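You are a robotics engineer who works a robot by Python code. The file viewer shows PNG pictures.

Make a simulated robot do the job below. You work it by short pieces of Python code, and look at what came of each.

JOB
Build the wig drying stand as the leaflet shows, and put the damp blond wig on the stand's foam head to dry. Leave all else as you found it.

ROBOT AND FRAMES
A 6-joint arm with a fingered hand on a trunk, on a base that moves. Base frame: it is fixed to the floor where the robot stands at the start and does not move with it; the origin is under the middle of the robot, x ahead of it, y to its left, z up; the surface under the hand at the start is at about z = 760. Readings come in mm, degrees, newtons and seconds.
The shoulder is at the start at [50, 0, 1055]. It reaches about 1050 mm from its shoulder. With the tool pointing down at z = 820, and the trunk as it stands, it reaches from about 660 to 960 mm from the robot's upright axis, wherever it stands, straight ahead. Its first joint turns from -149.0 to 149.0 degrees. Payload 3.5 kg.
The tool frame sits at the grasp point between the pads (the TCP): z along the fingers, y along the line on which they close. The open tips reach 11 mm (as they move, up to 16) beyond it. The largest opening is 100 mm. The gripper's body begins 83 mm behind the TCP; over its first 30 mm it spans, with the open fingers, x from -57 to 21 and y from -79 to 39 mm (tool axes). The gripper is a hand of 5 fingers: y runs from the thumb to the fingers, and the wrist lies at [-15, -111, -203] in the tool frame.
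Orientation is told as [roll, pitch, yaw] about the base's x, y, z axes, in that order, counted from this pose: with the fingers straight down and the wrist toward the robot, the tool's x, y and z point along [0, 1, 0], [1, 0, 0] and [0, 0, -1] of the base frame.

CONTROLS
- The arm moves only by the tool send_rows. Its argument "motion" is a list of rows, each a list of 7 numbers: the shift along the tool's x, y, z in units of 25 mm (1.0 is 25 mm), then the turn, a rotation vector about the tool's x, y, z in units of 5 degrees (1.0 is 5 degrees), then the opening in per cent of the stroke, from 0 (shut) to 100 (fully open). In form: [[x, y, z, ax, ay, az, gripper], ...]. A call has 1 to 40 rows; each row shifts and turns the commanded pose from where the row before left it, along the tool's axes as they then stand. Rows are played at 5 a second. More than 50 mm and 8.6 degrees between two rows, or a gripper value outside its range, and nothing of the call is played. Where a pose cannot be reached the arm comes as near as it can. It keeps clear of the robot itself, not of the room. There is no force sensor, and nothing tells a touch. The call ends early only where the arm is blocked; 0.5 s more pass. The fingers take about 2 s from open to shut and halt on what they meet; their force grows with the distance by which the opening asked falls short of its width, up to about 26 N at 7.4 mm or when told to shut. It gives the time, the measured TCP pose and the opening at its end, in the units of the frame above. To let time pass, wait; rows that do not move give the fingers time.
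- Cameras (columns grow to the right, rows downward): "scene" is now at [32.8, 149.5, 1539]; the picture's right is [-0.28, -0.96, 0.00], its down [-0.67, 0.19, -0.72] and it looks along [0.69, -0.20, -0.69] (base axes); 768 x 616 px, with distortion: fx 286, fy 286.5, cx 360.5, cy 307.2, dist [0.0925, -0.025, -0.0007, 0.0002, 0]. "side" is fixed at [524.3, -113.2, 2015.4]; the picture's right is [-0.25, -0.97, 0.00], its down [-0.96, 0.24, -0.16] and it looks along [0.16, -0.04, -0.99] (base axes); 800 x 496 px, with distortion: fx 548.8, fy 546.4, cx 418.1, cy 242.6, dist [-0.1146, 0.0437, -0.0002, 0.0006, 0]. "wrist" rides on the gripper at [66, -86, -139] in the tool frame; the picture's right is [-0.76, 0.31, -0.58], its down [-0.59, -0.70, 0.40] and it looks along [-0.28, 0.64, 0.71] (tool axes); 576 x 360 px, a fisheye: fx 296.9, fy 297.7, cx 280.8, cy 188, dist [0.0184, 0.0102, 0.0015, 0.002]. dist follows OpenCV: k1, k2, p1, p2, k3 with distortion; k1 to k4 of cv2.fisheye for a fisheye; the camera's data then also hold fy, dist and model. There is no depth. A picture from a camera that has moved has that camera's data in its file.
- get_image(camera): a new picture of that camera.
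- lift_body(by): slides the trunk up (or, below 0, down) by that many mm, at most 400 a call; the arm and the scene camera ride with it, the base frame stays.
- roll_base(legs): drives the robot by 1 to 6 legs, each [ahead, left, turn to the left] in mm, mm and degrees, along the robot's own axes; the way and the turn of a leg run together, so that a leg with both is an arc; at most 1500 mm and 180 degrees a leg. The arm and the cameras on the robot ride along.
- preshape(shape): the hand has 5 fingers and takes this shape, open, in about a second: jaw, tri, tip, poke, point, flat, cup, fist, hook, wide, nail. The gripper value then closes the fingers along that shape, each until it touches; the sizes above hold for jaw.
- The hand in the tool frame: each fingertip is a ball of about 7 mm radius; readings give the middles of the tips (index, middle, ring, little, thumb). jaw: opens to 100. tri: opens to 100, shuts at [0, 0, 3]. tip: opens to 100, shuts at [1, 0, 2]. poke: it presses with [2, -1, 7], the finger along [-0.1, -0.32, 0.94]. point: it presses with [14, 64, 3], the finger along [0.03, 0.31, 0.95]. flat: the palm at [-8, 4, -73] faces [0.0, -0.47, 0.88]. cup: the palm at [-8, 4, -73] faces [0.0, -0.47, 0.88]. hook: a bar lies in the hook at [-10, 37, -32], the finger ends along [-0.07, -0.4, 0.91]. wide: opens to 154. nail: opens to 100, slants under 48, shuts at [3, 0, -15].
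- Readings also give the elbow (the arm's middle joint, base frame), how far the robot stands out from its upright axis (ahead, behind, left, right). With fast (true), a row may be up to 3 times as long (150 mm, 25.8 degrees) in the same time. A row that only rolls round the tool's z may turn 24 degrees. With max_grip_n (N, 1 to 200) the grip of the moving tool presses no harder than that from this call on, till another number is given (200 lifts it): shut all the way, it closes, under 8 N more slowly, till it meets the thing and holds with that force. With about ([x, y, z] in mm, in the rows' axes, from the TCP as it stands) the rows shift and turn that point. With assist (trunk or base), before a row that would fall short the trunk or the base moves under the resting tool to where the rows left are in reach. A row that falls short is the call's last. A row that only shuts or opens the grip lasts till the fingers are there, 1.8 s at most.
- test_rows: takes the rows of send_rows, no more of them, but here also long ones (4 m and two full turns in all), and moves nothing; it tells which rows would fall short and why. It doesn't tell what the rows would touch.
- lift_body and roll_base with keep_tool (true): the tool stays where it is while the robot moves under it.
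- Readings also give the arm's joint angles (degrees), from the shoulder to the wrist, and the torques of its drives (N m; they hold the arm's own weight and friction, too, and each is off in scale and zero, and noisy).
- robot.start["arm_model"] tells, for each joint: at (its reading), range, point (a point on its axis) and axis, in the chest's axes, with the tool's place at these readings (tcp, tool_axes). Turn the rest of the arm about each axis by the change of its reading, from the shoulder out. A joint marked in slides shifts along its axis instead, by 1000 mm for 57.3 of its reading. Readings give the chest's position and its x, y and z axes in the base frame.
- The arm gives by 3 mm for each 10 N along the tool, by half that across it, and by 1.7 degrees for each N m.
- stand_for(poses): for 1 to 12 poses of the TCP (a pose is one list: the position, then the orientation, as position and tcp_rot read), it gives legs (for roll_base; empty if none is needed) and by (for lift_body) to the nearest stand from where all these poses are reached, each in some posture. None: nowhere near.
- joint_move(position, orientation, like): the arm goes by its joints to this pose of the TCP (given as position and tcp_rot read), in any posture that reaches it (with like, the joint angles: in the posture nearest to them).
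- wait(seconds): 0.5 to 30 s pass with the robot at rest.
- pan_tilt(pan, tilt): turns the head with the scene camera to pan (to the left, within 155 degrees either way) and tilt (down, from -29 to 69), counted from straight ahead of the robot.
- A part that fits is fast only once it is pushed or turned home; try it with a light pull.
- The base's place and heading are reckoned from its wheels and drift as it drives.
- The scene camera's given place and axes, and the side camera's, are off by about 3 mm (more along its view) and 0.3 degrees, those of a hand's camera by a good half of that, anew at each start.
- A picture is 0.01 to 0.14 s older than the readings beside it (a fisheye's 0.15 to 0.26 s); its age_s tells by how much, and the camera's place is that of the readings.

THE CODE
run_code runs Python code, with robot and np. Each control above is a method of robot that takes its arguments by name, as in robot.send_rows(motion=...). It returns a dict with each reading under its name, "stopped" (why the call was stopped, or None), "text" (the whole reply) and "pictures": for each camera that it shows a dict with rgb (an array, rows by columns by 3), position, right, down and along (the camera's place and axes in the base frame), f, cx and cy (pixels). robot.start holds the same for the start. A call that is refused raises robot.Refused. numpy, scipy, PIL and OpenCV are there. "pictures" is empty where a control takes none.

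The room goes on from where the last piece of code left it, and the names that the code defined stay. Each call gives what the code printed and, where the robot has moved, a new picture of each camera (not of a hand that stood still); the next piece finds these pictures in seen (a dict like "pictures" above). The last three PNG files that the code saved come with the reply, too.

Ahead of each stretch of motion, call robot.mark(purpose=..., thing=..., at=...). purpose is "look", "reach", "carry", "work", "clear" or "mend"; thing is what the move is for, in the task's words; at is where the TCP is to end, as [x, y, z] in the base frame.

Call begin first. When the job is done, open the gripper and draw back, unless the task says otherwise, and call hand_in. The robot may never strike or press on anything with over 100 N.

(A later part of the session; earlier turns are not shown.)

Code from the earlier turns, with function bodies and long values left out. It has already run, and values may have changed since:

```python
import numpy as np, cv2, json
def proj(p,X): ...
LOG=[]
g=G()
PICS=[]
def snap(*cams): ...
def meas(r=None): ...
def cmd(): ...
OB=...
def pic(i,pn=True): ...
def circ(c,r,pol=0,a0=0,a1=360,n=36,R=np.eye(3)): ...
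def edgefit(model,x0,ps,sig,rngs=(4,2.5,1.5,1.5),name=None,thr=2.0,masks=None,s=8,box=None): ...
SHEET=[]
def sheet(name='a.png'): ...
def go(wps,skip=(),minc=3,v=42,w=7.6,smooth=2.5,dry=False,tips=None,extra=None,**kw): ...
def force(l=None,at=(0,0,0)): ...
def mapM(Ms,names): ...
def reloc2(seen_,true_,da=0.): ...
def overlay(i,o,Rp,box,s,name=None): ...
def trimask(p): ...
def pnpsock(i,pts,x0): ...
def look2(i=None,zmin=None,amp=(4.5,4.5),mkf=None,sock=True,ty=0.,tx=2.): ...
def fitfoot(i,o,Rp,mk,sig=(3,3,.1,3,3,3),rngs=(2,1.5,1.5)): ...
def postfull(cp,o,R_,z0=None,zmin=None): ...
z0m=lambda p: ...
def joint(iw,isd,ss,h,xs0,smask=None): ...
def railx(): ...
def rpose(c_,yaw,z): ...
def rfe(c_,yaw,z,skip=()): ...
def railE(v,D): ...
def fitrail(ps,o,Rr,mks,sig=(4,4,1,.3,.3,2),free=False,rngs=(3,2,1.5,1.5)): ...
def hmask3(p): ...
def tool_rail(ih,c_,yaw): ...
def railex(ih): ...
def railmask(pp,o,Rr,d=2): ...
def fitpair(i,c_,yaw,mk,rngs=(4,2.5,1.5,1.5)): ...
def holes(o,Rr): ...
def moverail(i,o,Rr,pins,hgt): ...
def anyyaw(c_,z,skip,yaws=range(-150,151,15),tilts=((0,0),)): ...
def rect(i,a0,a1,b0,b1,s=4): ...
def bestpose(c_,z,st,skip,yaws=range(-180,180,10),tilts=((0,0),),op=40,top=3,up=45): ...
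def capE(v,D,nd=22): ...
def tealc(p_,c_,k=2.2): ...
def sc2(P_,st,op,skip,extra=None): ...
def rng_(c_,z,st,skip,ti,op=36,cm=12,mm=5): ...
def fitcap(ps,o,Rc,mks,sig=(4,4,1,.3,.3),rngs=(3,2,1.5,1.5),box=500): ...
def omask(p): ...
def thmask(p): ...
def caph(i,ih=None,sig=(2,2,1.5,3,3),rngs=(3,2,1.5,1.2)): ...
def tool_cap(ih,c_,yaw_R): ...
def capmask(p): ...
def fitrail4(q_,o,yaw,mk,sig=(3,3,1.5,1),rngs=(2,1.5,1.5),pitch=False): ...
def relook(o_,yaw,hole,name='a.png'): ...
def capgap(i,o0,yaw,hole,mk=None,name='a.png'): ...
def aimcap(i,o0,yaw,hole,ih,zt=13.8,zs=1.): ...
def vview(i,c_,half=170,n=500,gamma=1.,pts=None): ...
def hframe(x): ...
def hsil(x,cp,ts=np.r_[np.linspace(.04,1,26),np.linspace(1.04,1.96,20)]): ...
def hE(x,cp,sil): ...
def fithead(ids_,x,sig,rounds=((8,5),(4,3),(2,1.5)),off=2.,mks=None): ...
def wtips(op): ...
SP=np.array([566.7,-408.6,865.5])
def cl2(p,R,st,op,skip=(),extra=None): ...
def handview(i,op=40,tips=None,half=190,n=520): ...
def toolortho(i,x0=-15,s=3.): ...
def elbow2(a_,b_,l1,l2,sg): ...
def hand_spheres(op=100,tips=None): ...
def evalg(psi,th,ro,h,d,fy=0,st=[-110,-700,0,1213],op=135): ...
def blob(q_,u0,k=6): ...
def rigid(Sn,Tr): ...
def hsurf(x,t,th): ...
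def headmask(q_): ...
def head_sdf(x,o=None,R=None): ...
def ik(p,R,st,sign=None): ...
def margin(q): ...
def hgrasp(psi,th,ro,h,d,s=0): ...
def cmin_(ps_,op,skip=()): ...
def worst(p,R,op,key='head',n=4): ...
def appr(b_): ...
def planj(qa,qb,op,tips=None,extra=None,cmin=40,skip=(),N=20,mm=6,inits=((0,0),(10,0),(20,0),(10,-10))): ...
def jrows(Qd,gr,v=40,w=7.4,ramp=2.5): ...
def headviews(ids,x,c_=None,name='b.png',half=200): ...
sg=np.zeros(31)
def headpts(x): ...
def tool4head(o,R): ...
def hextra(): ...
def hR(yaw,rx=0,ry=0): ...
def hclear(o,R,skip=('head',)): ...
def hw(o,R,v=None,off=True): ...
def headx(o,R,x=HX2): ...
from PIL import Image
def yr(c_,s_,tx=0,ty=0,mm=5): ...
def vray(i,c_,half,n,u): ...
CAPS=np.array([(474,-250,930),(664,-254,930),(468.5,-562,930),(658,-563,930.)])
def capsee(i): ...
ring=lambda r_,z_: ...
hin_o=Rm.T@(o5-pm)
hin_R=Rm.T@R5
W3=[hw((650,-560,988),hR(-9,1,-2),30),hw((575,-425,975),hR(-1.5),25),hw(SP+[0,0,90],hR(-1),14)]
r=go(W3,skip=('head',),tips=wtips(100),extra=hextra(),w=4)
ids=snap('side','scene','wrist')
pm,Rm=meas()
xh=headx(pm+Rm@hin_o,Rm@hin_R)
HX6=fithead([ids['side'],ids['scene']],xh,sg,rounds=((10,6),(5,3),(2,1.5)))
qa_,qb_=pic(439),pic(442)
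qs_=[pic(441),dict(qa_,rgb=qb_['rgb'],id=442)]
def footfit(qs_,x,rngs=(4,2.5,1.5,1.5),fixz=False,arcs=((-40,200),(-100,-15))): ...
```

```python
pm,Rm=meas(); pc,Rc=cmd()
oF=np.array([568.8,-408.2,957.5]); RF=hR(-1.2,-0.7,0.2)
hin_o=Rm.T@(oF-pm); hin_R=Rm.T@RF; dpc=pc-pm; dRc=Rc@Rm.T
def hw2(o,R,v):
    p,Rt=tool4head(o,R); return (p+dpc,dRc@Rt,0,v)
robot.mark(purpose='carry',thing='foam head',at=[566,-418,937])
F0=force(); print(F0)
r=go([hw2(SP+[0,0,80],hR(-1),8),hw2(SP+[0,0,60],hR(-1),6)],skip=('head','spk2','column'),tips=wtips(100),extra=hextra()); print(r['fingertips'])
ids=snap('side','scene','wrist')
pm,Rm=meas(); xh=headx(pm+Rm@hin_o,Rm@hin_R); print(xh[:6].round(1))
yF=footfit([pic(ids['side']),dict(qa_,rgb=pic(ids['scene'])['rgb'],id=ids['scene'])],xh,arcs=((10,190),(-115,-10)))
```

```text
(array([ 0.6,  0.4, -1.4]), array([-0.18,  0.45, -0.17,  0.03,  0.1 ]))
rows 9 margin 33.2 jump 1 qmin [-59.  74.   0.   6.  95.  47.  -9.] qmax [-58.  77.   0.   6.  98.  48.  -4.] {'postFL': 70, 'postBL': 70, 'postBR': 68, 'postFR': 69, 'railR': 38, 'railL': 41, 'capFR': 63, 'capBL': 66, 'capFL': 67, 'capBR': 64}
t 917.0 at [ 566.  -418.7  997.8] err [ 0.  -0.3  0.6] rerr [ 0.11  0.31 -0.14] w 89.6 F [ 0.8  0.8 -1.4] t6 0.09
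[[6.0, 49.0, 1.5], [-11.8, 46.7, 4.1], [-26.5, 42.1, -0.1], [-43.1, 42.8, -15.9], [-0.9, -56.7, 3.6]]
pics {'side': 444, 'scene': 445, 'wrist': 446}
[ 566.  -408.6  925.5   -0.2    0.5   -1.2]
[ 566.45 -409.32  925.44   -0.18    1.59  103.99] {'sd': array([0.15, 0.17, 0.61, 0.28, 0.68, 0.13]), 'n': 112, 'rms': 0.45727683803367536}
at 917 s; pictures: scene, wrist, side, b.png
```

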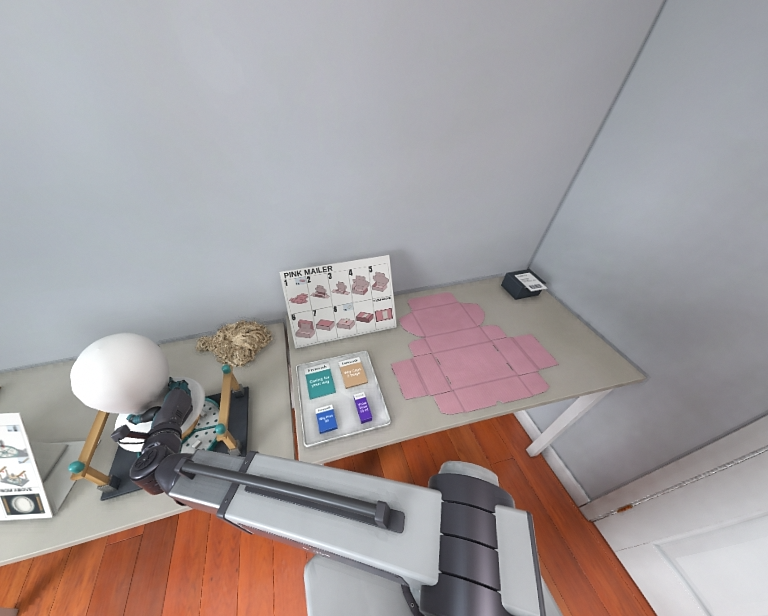

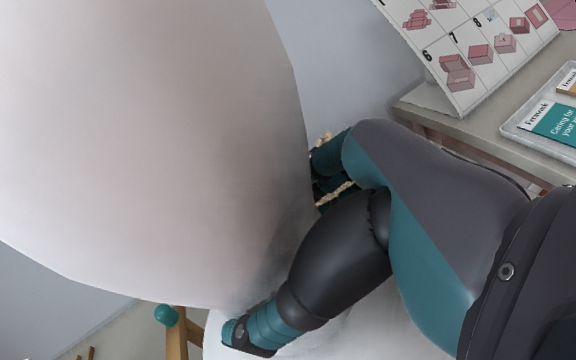

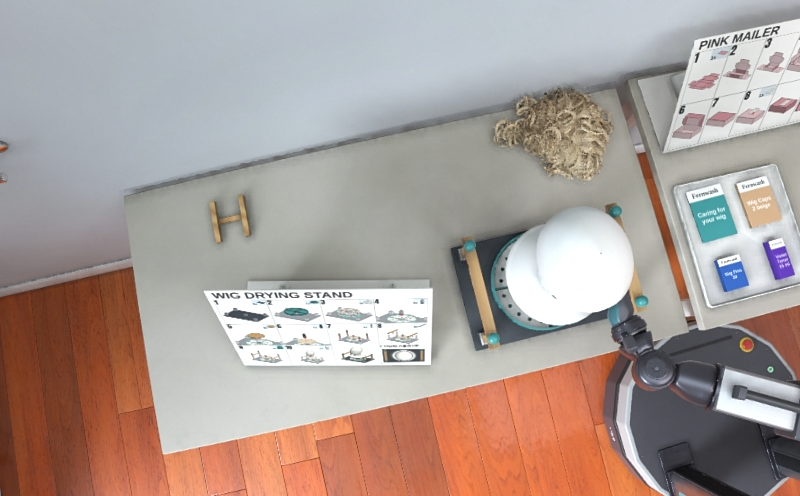

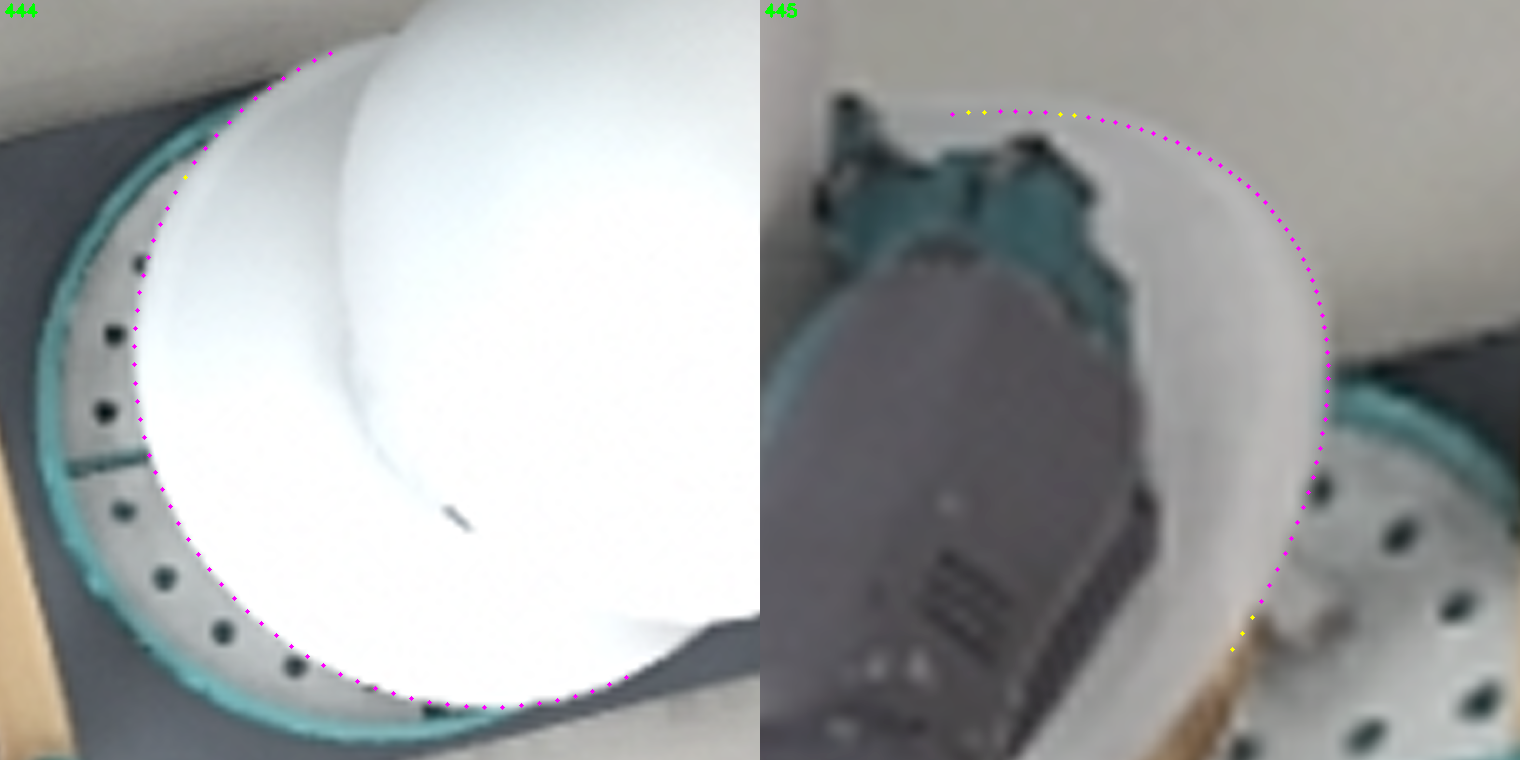

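```python
robot.mark(purpose='carry',thing='foam head',at=[566,-418,938])
r=go([hw2(SP+[0.3,0.5,30],hR(-1),8),hw2(SP+[0.3,0.5,4],hR(-1),7)],skip=('head','spk2','column'),tips=wtips(100),extra=hextra()); print(r['fingertips'])
ids=snap('side','scene','wrist')
pm,Rm=meas(); xh=headx(pm+Rm@hin_o,Rm@hin_R); print(xh[:6].round(1))
yF=footfit([pic(ids['side']),dict(qa_,rgb=pic(ids['scene'])['rgb'],id=ids['scene'])],xh,arcs=((10,190),(-115,-10)))
```

```text
rows 11 margin 30.5 jump 1 qmin [-59.  69.   0.   6.  90.  47.  -4.] qmax [-59.  73.   0.   7.  95.  47.   3.] {'postFL': 67, 'postBL': 66, 'postBR': 66, 'postFR': 50, 'railR': 33, 'railL': 40, 'capFR': 45, 'capBL': 66, 'capFL': 67, 'capBR': 64}
t 919.5 at [ 565.9 -418.9  941.2] err [-0.4 -1.   0. ] rerr [ 0.11  0.31 -0.14] w 89.8 F [-0.8 -0.3 -0.9] t6 0.02
[[6.0, 49.0, 1.5], [-11.8, 46.7, 4.1], [-26.3, 42.0, 1.2], [-43.1, 42.8, -15.9], [-0.9, -56.7, 3.6]]
pics {'side': 447, 'scene': 448, 'wrist': 449}
[ 565.9 -408.8  868.9   -0.2    0.5   -1.2]
[ 566.85 -407.83  867.93    1.66    0.28  104.22] {'sd': array([0.17, 0.26, 1.1 , 0.77, 0.39, 0.15]), 'n': 112, 'rms': 0.5093247086433026}
at 920 s; pictures: scene, wrist, side, b.png
```

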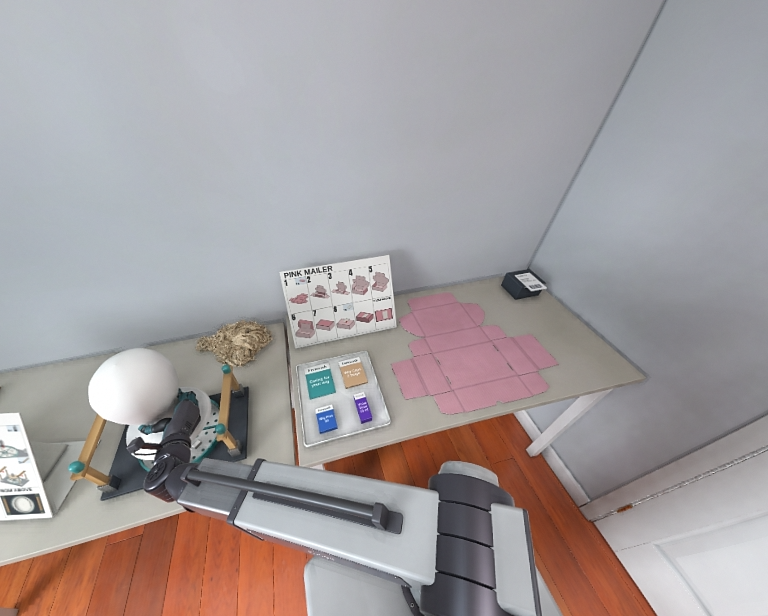

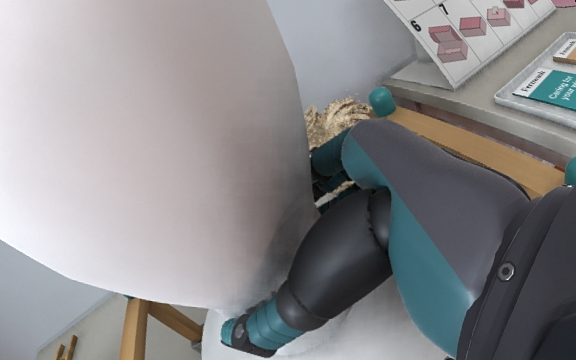

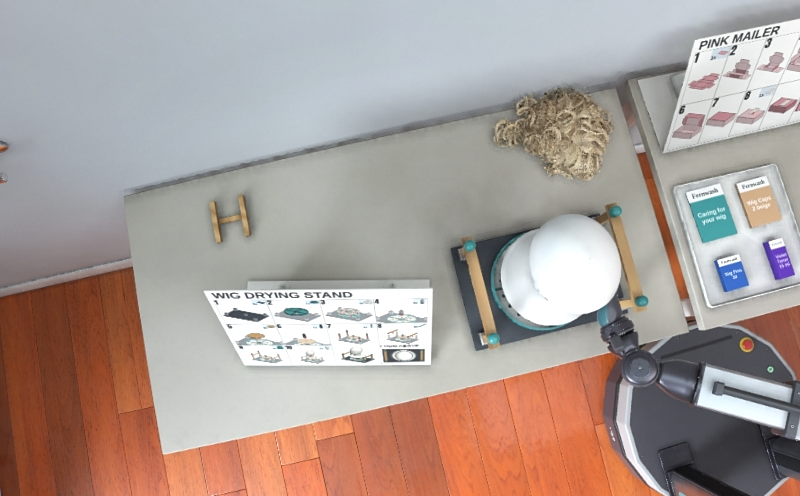

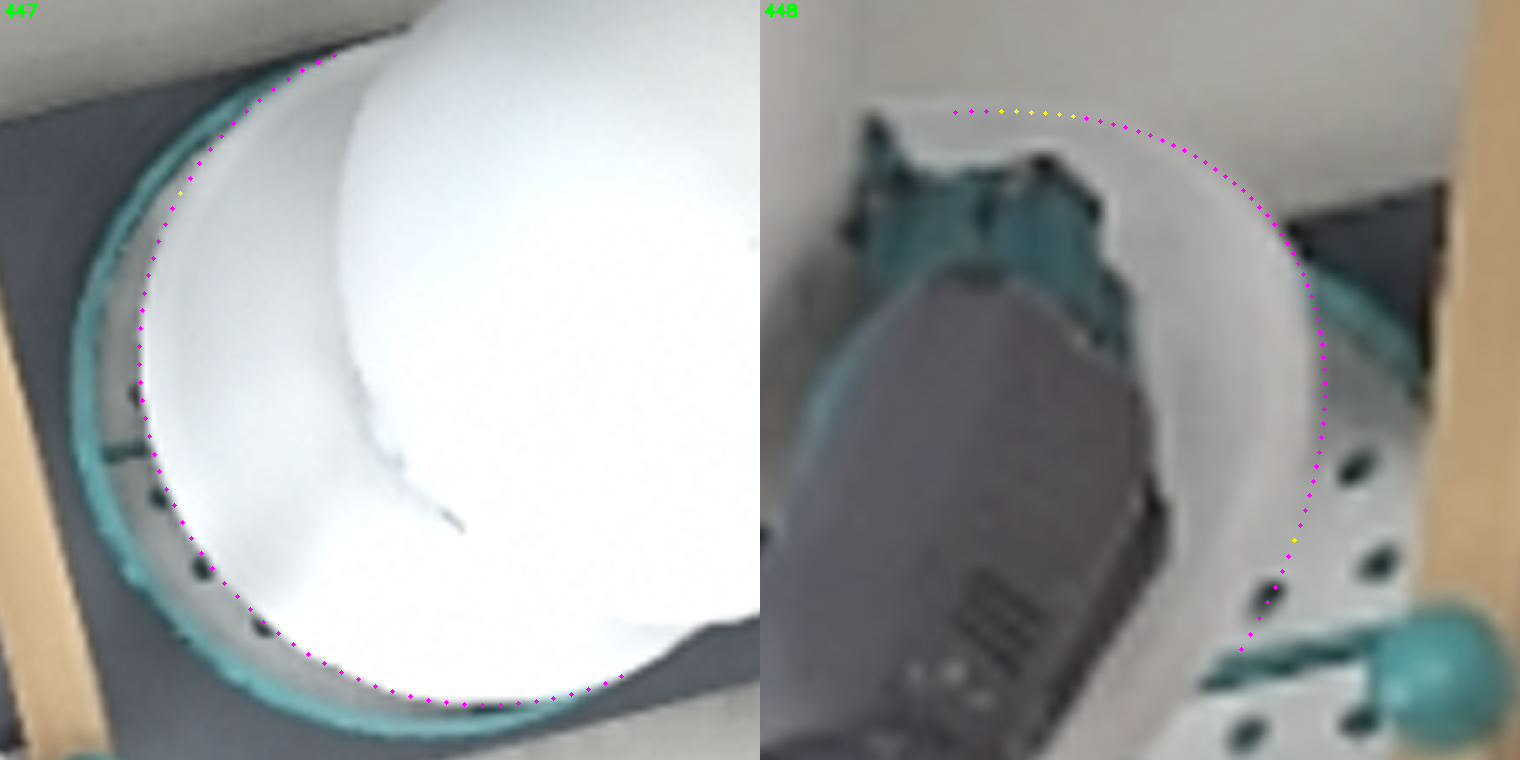

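```python
robot.mark(purpose='work',thing='foam head',at=[566,-418,932])
r=go([hw2(SP+[0.3,0.5,-4],hR(-1),3)],skip=('head','spk2','column'),tips=wtips(100),extra=hextra()); print(r['fingertips'])
ids=snap('side','scene','wrist')
pm,Rm=meas(); xh=headx(pm+Rm@hin_o,Rm@hin_R); print(xh[:6].round(1))
yF=footfit([pic(ids['side']),dict(qa_,rgb=pic(ids['scene'])['rgb'],id=ids['scene'])],xh,arcs=((10,190),(-80,-10)))
```

```text
rows 7 margin 29.8 jump 0 qmin [-59.  68.   0.   7.  89.  47.   3.] qmax [-59.  68.   0.   7.  90.  47.   4.] {'tray': 62, 'postFL': 67, 'postBL': 66, 'postBR': 66, 'postFR': 49, 'railR': 32, 'railL': 52, 'capFR': 45}
t 921.2 at [ 564.8 -418.1  936.2] err [-1.6 -0.2  3. ] rerr [ 0.06 -0.05 -0.23] w 89.3 F [-3.2 -1.2  8.1] t6 -0.2
[[6.0, 49.0, 1.5], [-10.4, 46.0, 4.8], [-26.4, 42.0, 1.2], [-43.1, 42.8, -15.9], [3.0, -57.0, 2.9]]
pics {'side': 450, 'scene': 451, 'wrist': 452}
[ 565.2 -408.   863.9   -0.2    0.2   -1.3]
[ 566.87 -408.09  868.82   -0.02    0.31  104.17] {'sd': array([0.15, 0.18, 0.97, 0.35, 0.32, 0.12]), 'n': 119, 'rms': 0.24290244584362877}
at 921 s; pictures: scene, wrist, side, b.png
```

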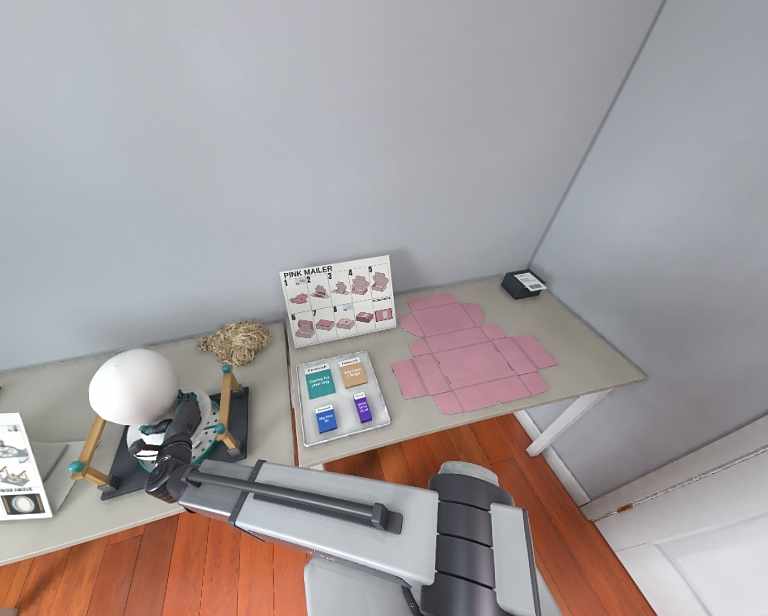

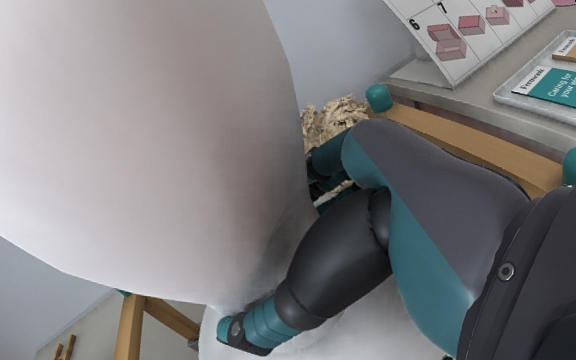

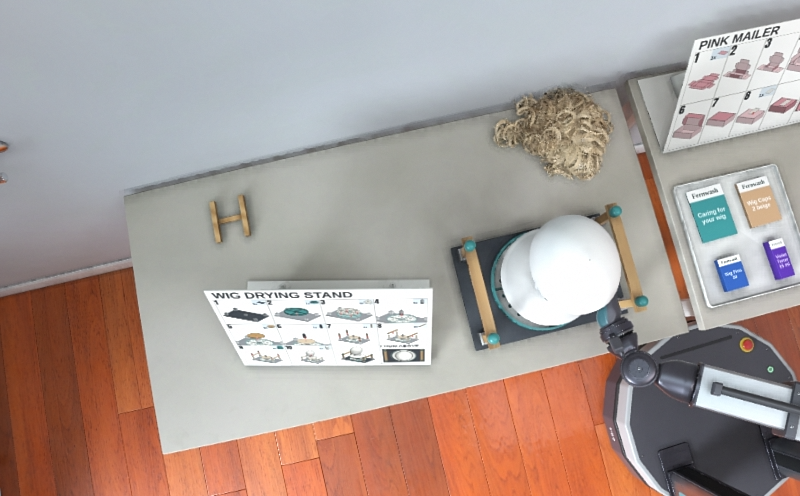

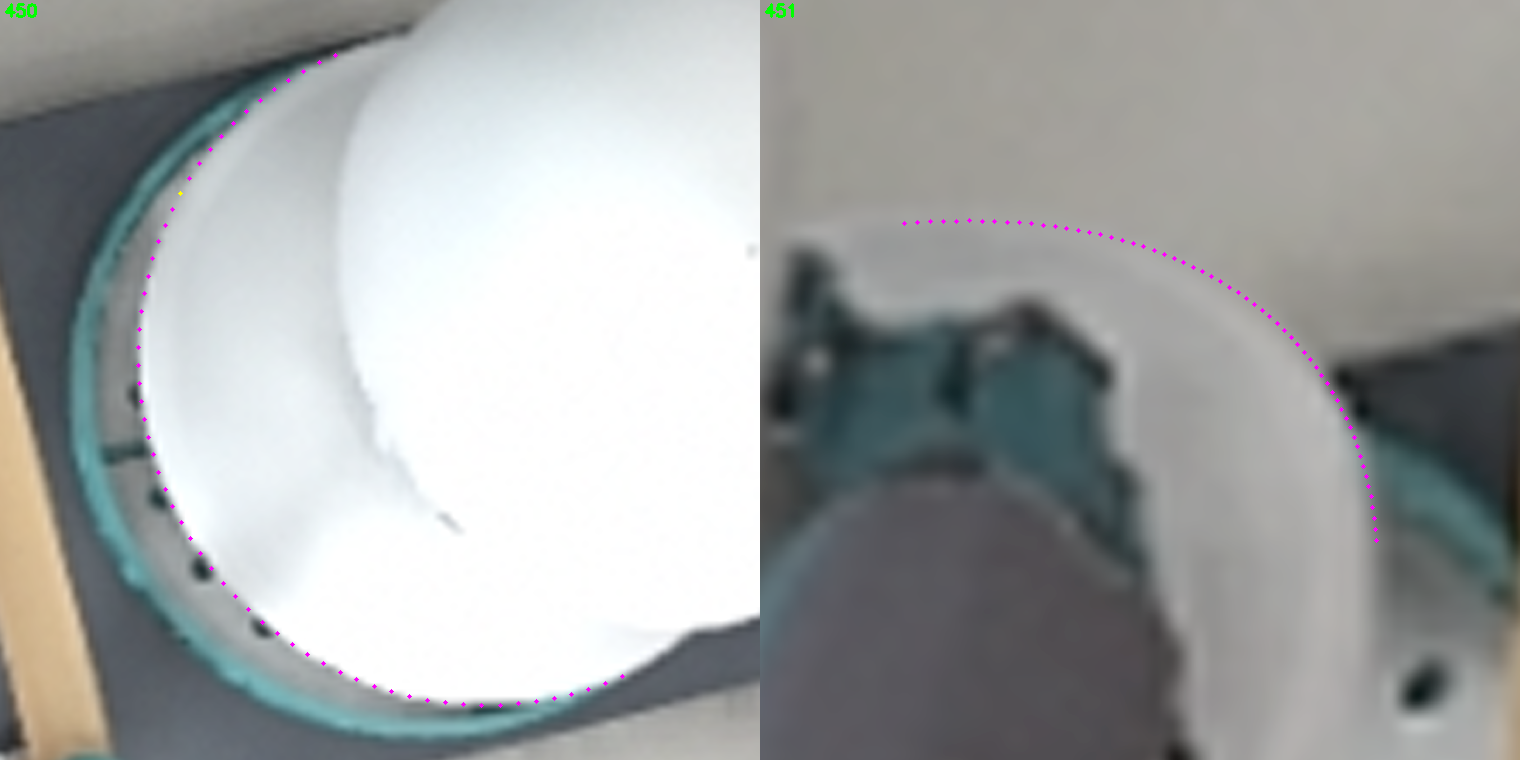

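```python
robot.mark(purpose='work',thing='foam head',at=[566,-418,928])
idsA=dict(ids)
r=go([hw2(SP+[1.3,0.8,-10],hR(-1),3)],skip=('head','spk2','column'),tips=wtips(100),extra=hextra()); print(r['fingertips'])
ids=snap('side','scene','wrist')
pm,Rm=meas(); xh=headx(pm+Rm@hin_o,Rm@hin_R); print(xh[:6].round(1))
xh[2]=868
yF=footfit([pic(ids['side']),dict(qa_,rgb=pic(ids['scene'])['rgb'],id=ids['scene'])],xh,arcs=((10,190),(-80,-10)))
def shiftof(i,j,box):
    A_,B_=[cv2.cvtColor(pic(k)['rgb'][box[1]:box[3],box[0]:box[2]],cv2.COLOR_RGB2GRAY).astype(np.float32) for k in (i,j)]
    M=np.eye(2,3,dtype=np.float32); cv2.findTransformECC(A_,B_,M,cv2.MOTION_TRANSLATION,(3,100,1e-6),None,1); return M[:,2].round(2)
for j in (448,451,ids['scene']): print(j,'head',shiftof(448,j,(82,342,150,385)),'cap',shiftof(448,j,(215,358,240,385)),shiftof(448,j,(65,455,92,480)))
```

```text
rows 6 margin 29.3 jump 0 qmin [-58.  67.   0.   7.  89.  47.   4.] qmax [-58.  68.   0.   8.  89.  47.   4.] {'tray': 56, 'sockets': 69, 'postFL': 67, 'postBL': 66, 'postBR': 65, 'postFR': 48, 'railR': 31, 'railL': 58, 'capFR': 45}
t 922.6 at [ 563.6 -419.3  931.9] err [-3.7 -1.7  4.7] rerr [ 0.54  0.2  -0.13] w 89.0 F [-6.5 -2.5 15.7] t6 -0.54
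[[8.1, 48.0, 1.9], [-10.4, 46.7, 3.5], [-26.4, 42.0, 1.2], [-41.4, 43.8, -16.1], [5.2, -57.2, 3.6]]
pics {'side': 453, 'scene': 454, 'wrist': 455}
[ 563.8 -408.7  859.7    0.3    0.4   -1.2]
[ 567.11 -407.78  870.53    0.4     0.3   104.24] {'sd': array([0.15, 0.17, 0.88, 0.31, 0.31, 0.11]), 'n': 119, 'rms': 0.23620921047551238}
448 head [-0.  0.] cap [-0. -0.] [-0.  0.]
451 head [0.82 0.4 ] cap [-0.05  0.11] [ 0.21 -0.15]
454 head [0.68 0.35] cap [-0.13  0.09] [ 0.22 -0.16]
at 923 s; pictures: scene, wrist, side, b.png
```

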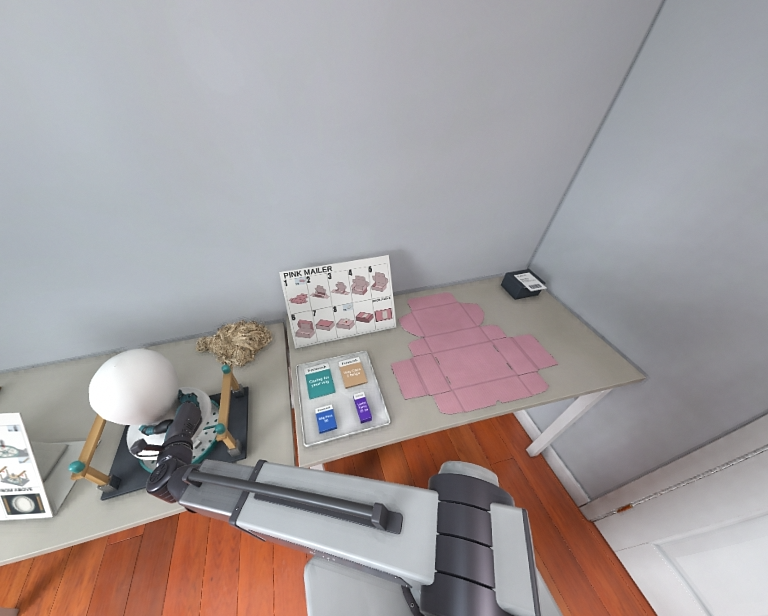

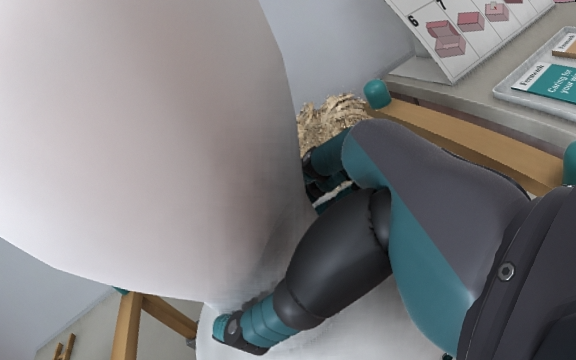

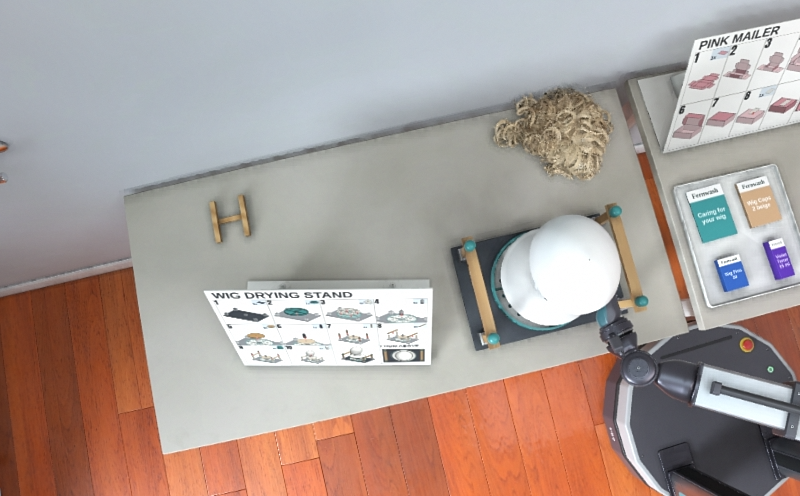

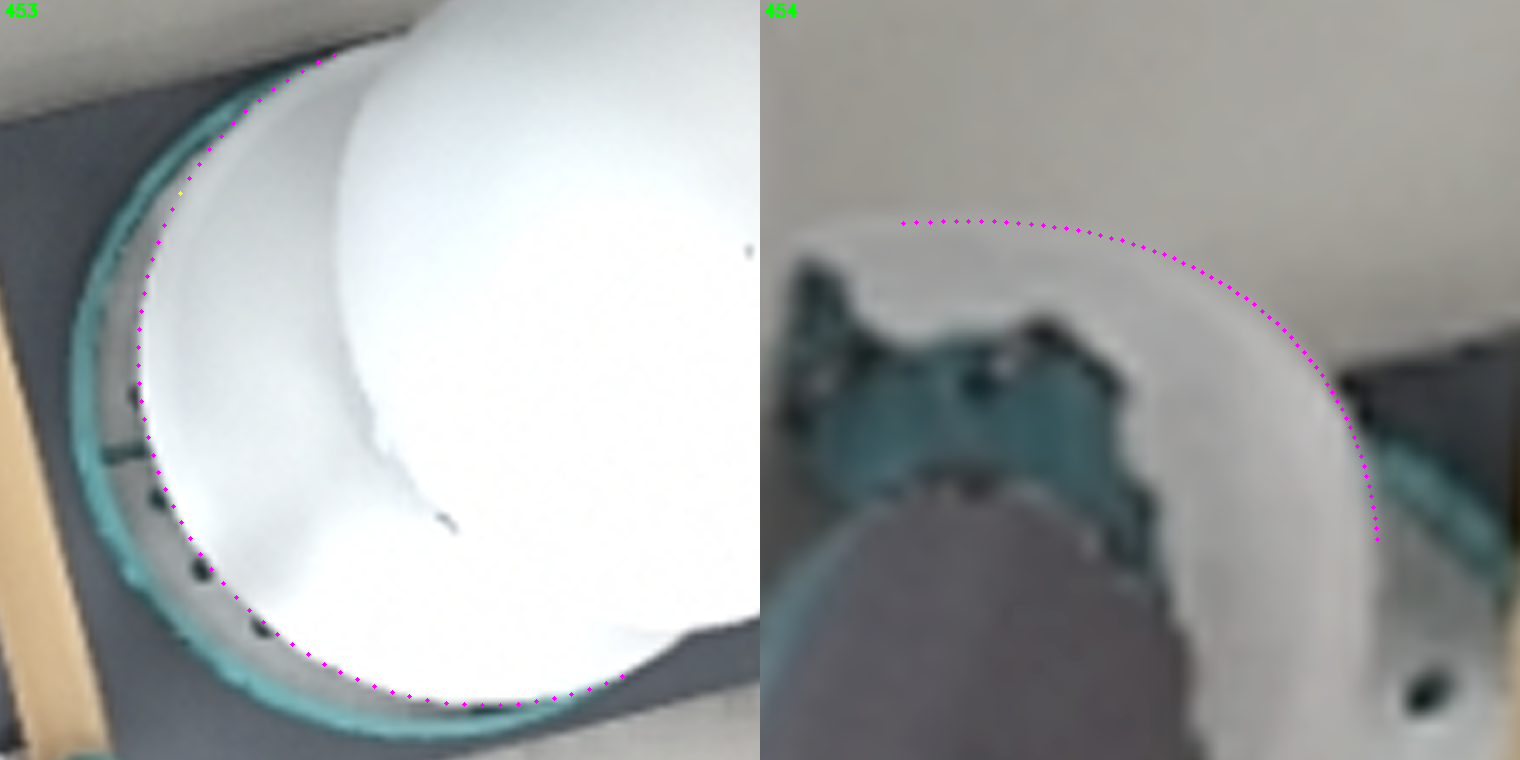

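```python
robot.mark(purpose='work',thing='foam head',at=[566,-418,947])
r=go([hw2(SP+[0.8,0.5,10],hR(-1),6)],skip=('head','spk2','column'),tips=wtips(100),extra=hextra()); print(r['fingertips'])
ids=snap('side','scene','wrist')
pm,Rm=meas(); xh=headx(pm+Rm@hin_o,Rm@hin_R); print(xh[:6].round(1))
xh[2]=871
yF=footfit([pic(ids['side']),dict(qa_,rgb=pic(ids['scene'])['rgb'],id=ids['scene'])],xh,arcs=((10,190),(-80,-10)))
for j in (448,451,454,ids['scene']): print(j,'head',shiftof(448,j,(82,342,150,385)),'cap',shiftof(448,j,(215,358,240,385)),shiftof(448,j,(65,455,92,480)))
```

```text
rows 7 margin 29.5 jump 1 qmin [-58.  67.   0.   7.  89.  47.   2.] qmax [-58.  69.   0.   7.  91.  47.   4.] {'tray': 57, 'sockets': 69, 'postFL': 67, 'postBL': 66, 'postBR': 65, 'postFR': 48, 'railR': 32, 'railL': 48, 'capFR': 45}
t 924.4 at [ 565.6 -416.8  944.7] err [-1.2  1.1 -2.5] rerr [0.58 0.7  0.17] w 88.7 F [-5.   2.4 -5. ] t6 0.06
[[5.3, 48.6, 1.9], [-10.9, 45.4, 5.2], [-27.3, 41.8, 0.9], [-43.4, 43.0, -16.1], [-3.9, -57.1, 1.7]]
pics {'side': 456, 'scene': 457, 'wrist': 458}
[ 565.1 -406.1  872.5    0.3    0.9   -0.9]
[ 567.1  -407.91  874.83    0.27    0.45  104.48] {'sd': array([0.16, 0.16, 0.92, 0.29, 0.56, 0.12]), 'n': 119, 'rms': 0.2719369262937944}
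448 head [-0.  0.] cap [-0. -0.] [-0.  0.]
451 head [0.82 0.4 ] cap [-0.05  0.11] [ 0.21 -0.15]
454 head [0.68 0.35] cap [-0.13  0.09] [ 0.22 -0.16]
457 head [-4.25 -0.07] cap [0.23 0.05] [ 0.22 -0.1 ]
at 924 s; pictures: scene, wrist, side, b.png
```

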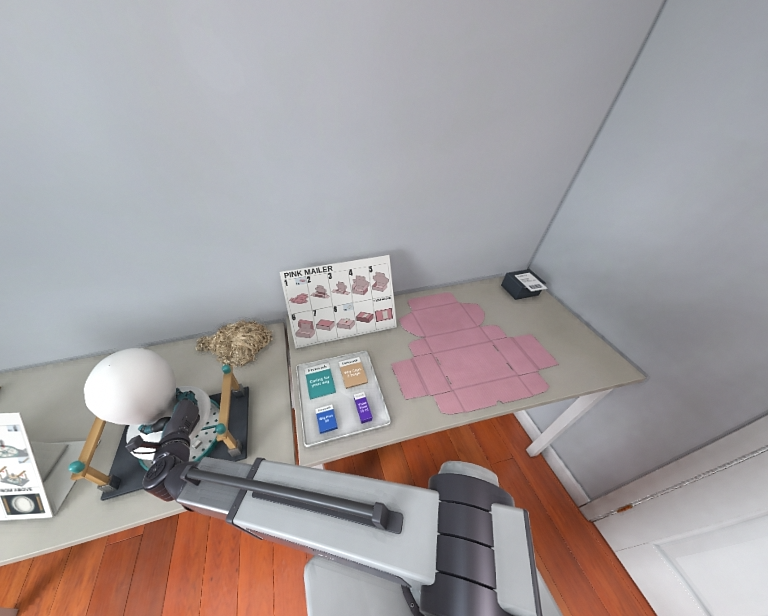

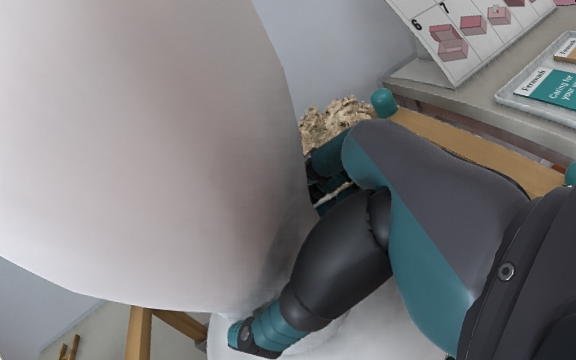

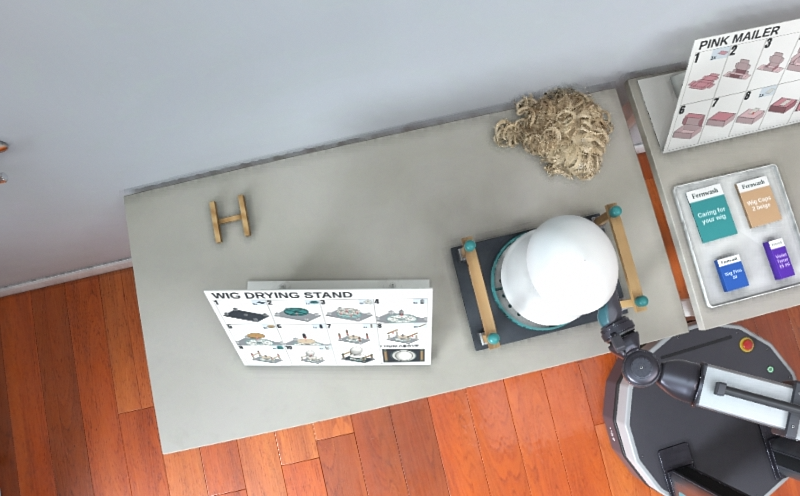

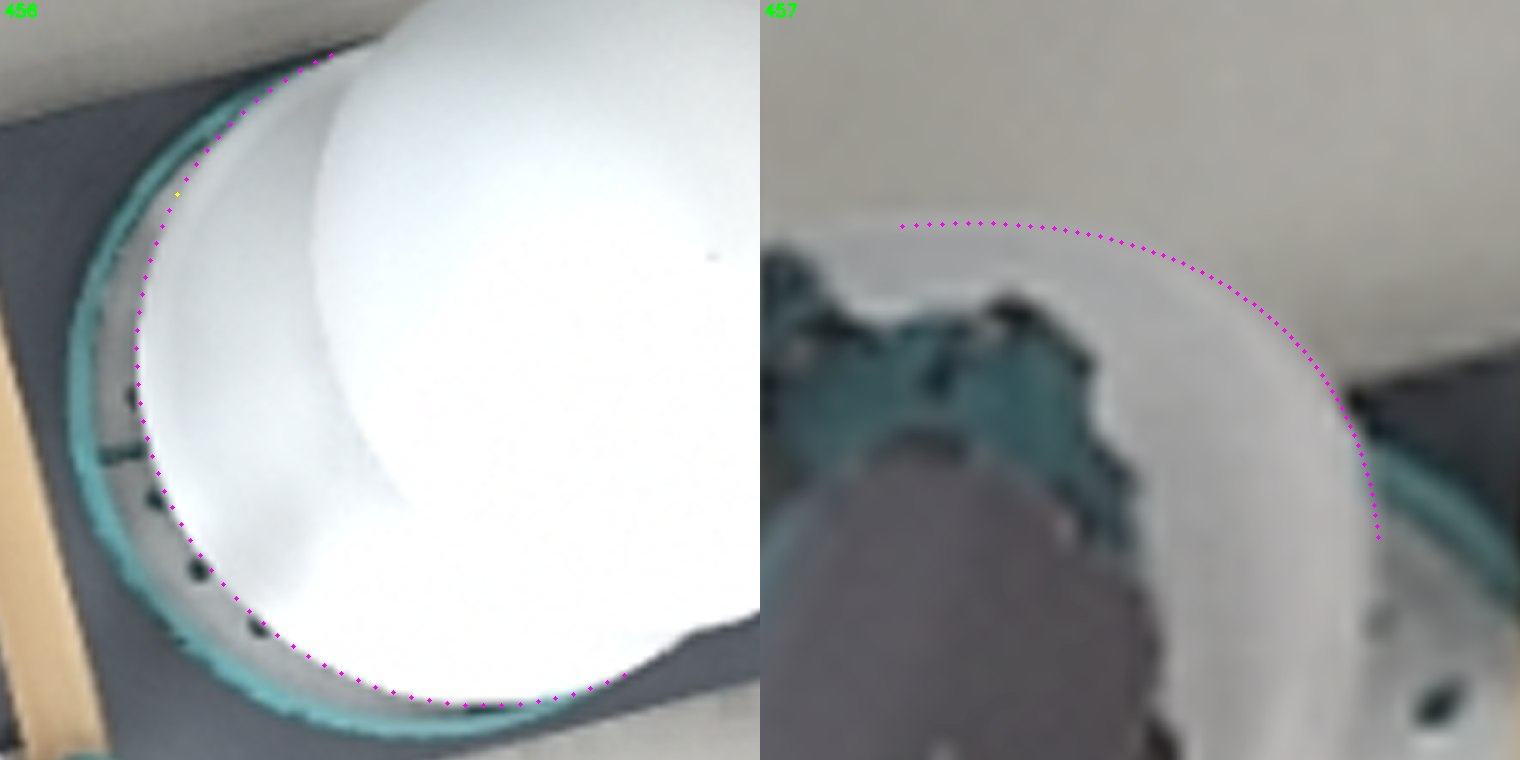

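```python
g.pn.get(457)
res={}
for a_,b_ in ((447,448),(450,451),(453,454),(456,457)):
    x_=HX6.copy(); x_[:6]=[567,-408,866,-1 if a_==456 else 0,0,-1]
    res[a_]=fithead([a_,b_],x_,sg,rounds=((8,5),(4,3),(2,1.5)),off=0.3)
    o,R=hframe(res[a_]); print('   top',(o+R[:,2]*273).round(1))
SHEET.clear()
for i in (454,457): SHEET.append(vview(i,SP+[0,0,60],200,780,0.9))
sheet('b.png')
A_=[cv2.resize(pic(i)['rgb'][190:360,440:660],None,fx=3.5,fy=3.5,interpolation=cv2.INTER_CUBIC) for i in (453,456)]
Image.fromarray(np.hstack(A_)).save('c.png')
```

```text
[ 567.5  -407.93  869.51    0.13    0.24   -1.02  105.04   32.63  273.25    1.     46.54   42.24   47.77   66.79   80.81   87.86   87.71   46.33   46.2
   43.43   51.65   64.08   72.93   74.51   -6.23   -5.6     0.83   11.11   10.19    5.15    0.27] rms 0.48 n 186 
 sd [0.4 0.4 0.5 0.1 0.1 0.9] 
 off [-0.1 -1.   0.1  1. ]
   top [ 568.6 -408.6 1142.5]
[ 567.87 -407.88  866.8     0.09   -0.04   -1.44  105.04   32.63  273.25    1.     46.54   42.24   47.77   66.79   80.81   87.86   87.71   46.33   46.2
   43.43   51.65   64.08   72.93   74.51   -6.23   -5.6     0.83   11.11   10.19    5.15    0.27] rms 0.51 n 186 
 sd [0.4 0.3 0.5 0.1 0.1 0.9] 
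 off [-0.5 -1.4  0.5  1.4]
   top [ 567.7 -408.3 1139.8]
[ 568.03 -407.92  867.13    0.04   -0.02   -1.21  105.04   32.63  273.25    1.     46.54   42.24   47.77   66.79   80.81   87.86   87.71   46.33   46.2
   43.43   51.65   64.08   72.93   74.51   -6.23   -5.6     0.83   11.11   10.19    5.15    0.27] rms 0.49 n 184 
 sd [0.4 0.4 0.5 0.1 0.1 0.9] 
 off [-0.4 -1.3  0.4  1.3]
   top [ 567.9 -408.1 1140.1]
[ 567.54 -407.91  871.95   -1.69    0.15    1.93  105.04   32.63  273.25    1.     46.54   42.24   47.77   66.79   80.81   87.86   87.71   46.33   46.2
   43.43   51.65   64.08   72.93   74.51   -6.23   -5.6     0.83   11.11   10.19    5.15    0.27] rms 0.45 n 180 
 sd [0.3 0.3 0.5 0.1 0.1 0.8] 
 off [ 0.  -1.2 -0.   1.2]
   top [ 568.2 -399.9 1144.8]
at 924 s; pictures: b.png, c.png
```

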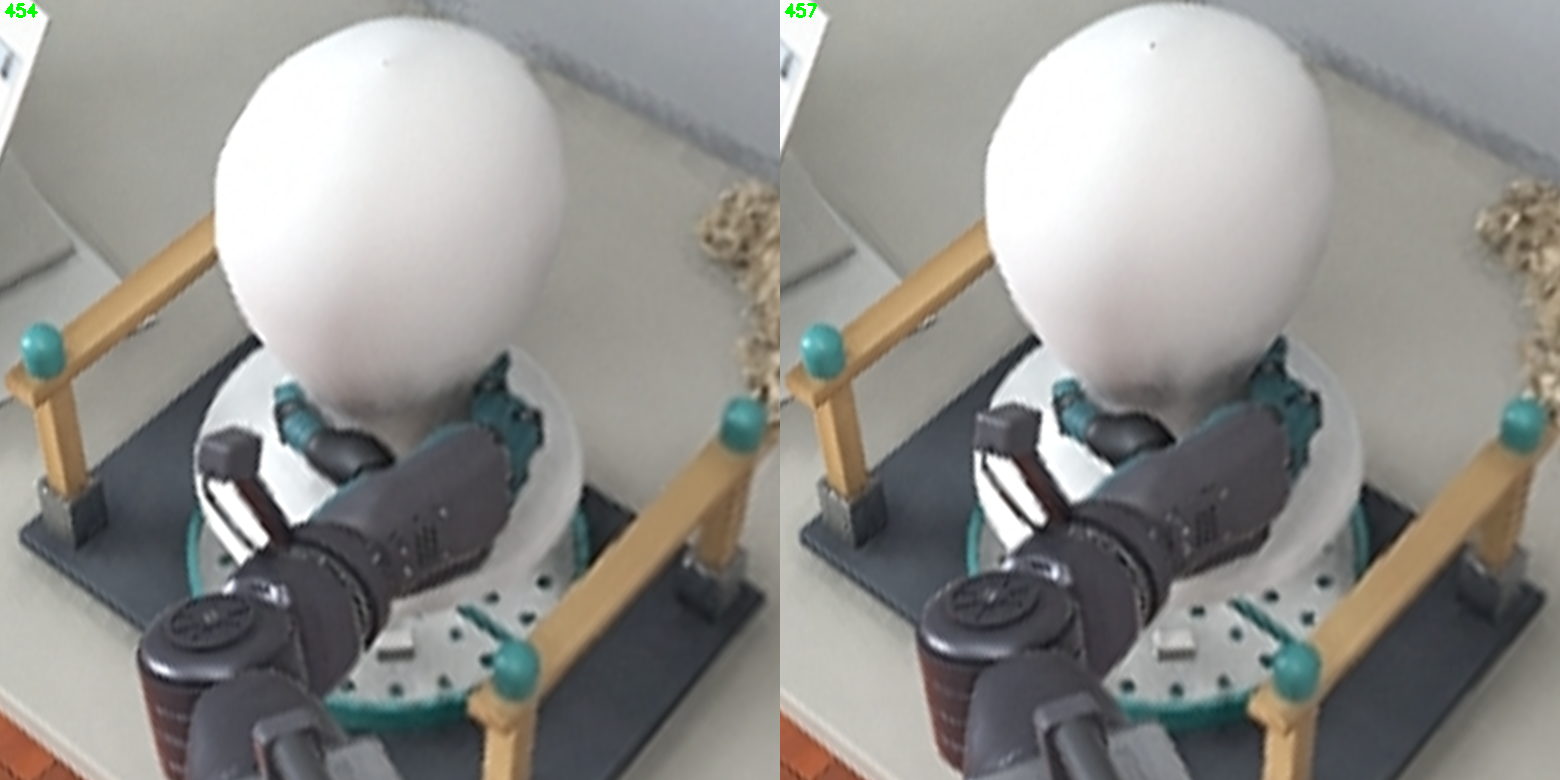

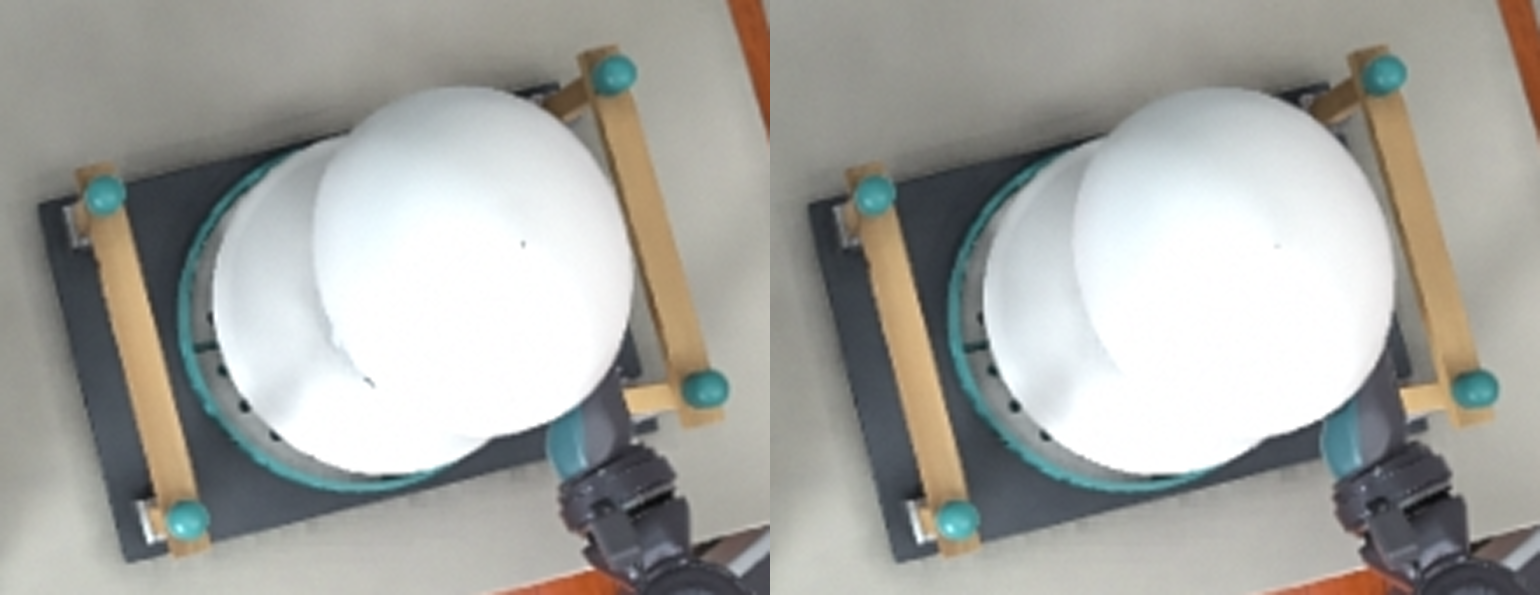

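```python
out=[]
for l in LOG:
    try:
        F=force(l)[0]
        if F[2]>12: out.append((l['time_s'],np.round(l['position']).tolist(),F.round().tolist()))
    except Exception as e: pass
for o in out: print(o)
print([(i,PICS[i]['cam'],PICS[i]['stand']) for i in range(0,40) if (i in PICS if isinstance(PICS,dict) else True)])
```

```text
(97.7, [561.0, -416.0, 797.0], [-0.0, -2.0, 18.0])
(245.4, [568.0, -408.0, 853.0], [4.0, 2.0, 19.0])
(246.7, [568.0, -408.0, 852.0], [1.0, 1.0, 17.0])
(248.0, [569.0, -408.0, 852.0], [1.0, -0.0, 33.0])
(605.2, [660.0, -554.0, 858.0], [-1.0, -0.0, 20.0])
(614.2, [659.0, -554.0, 855.0], [-1.0, 1.0, 24.0])
(625.4, [662.0, -550.0, 912.0], [2.0, 8.0, 36.0])
(626.1, [662.0, -550.0, 911.0], [1.0, 6.0, 46.0])
(788.6, [478.0, -551.0, 928.0], [-4.0, -0.0, 17.0])
(799.9, [481.0, -550.0, 931.0], [-3.0, -4.0, 12.0])
(825.6, [670.0, -231.0, 929.0], [0.0, -0.0, 14.0])
(848.8, [479.0, -231.0, 928.0], [-1.0, -0.0, 14.0])
(882.0, [669.0, -567.0, 929.0], [1.0, 1.0, 20.0])
(922.6, [570.0, -427.0, 932.0], [-6.0, -2.0, 16.0])
[(0, 'scene', 0), (1, 'wrist', 0), (2, 'side', 0), (3, 'wrist', 1), (4, 'side', 1), (5, 'scene', 1), (6, 'wrist', 1), (7, 'wrist', 1), (8, 'side', 1), (9, 'scene', 1), (10, 'wrist', 1), (11, 'wrist', 1), (12, 'side', 1), (13, 'scene', 1), (14, 'wrist', 1), (15, 'side', 1), (16, 'wrist', 1), (17, 'wrist', 1), (18, 'side', 1), (19, 'scene', 1), (20, 'wrist', 1), (21, 'side', 1), (22, 'wrist', 1), (23, 'side', 1), (24, 'wrist', 1), (25, 'side', 1), (26, 'scene', 1), (27, 'wrist', 1), (28, 'side', 1), (29, 'wrist', 1), (30, 'side', 1), (31, 'wrist', 1), (32, 'side', 1), (33, 'wrist', 1), (34, 'side', 1), (35, 'wrist', 1), (36, 'side', 1), (37, 'wrist', 1), (38, 'side', 1), (39, 'wrist', 1)]
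at 924 s; pictures: none, as the robot has not moved
```

```python
SHEET.clear()
for i in (4,5): SHEET.append(vview(i,[780,-600,860],260,780,1))
sheet('b.png')
print(OB['table'](np.array([[700,-600,760.]])))
```

```text
[-0.5]
at 924 s; pictures: b.png
```

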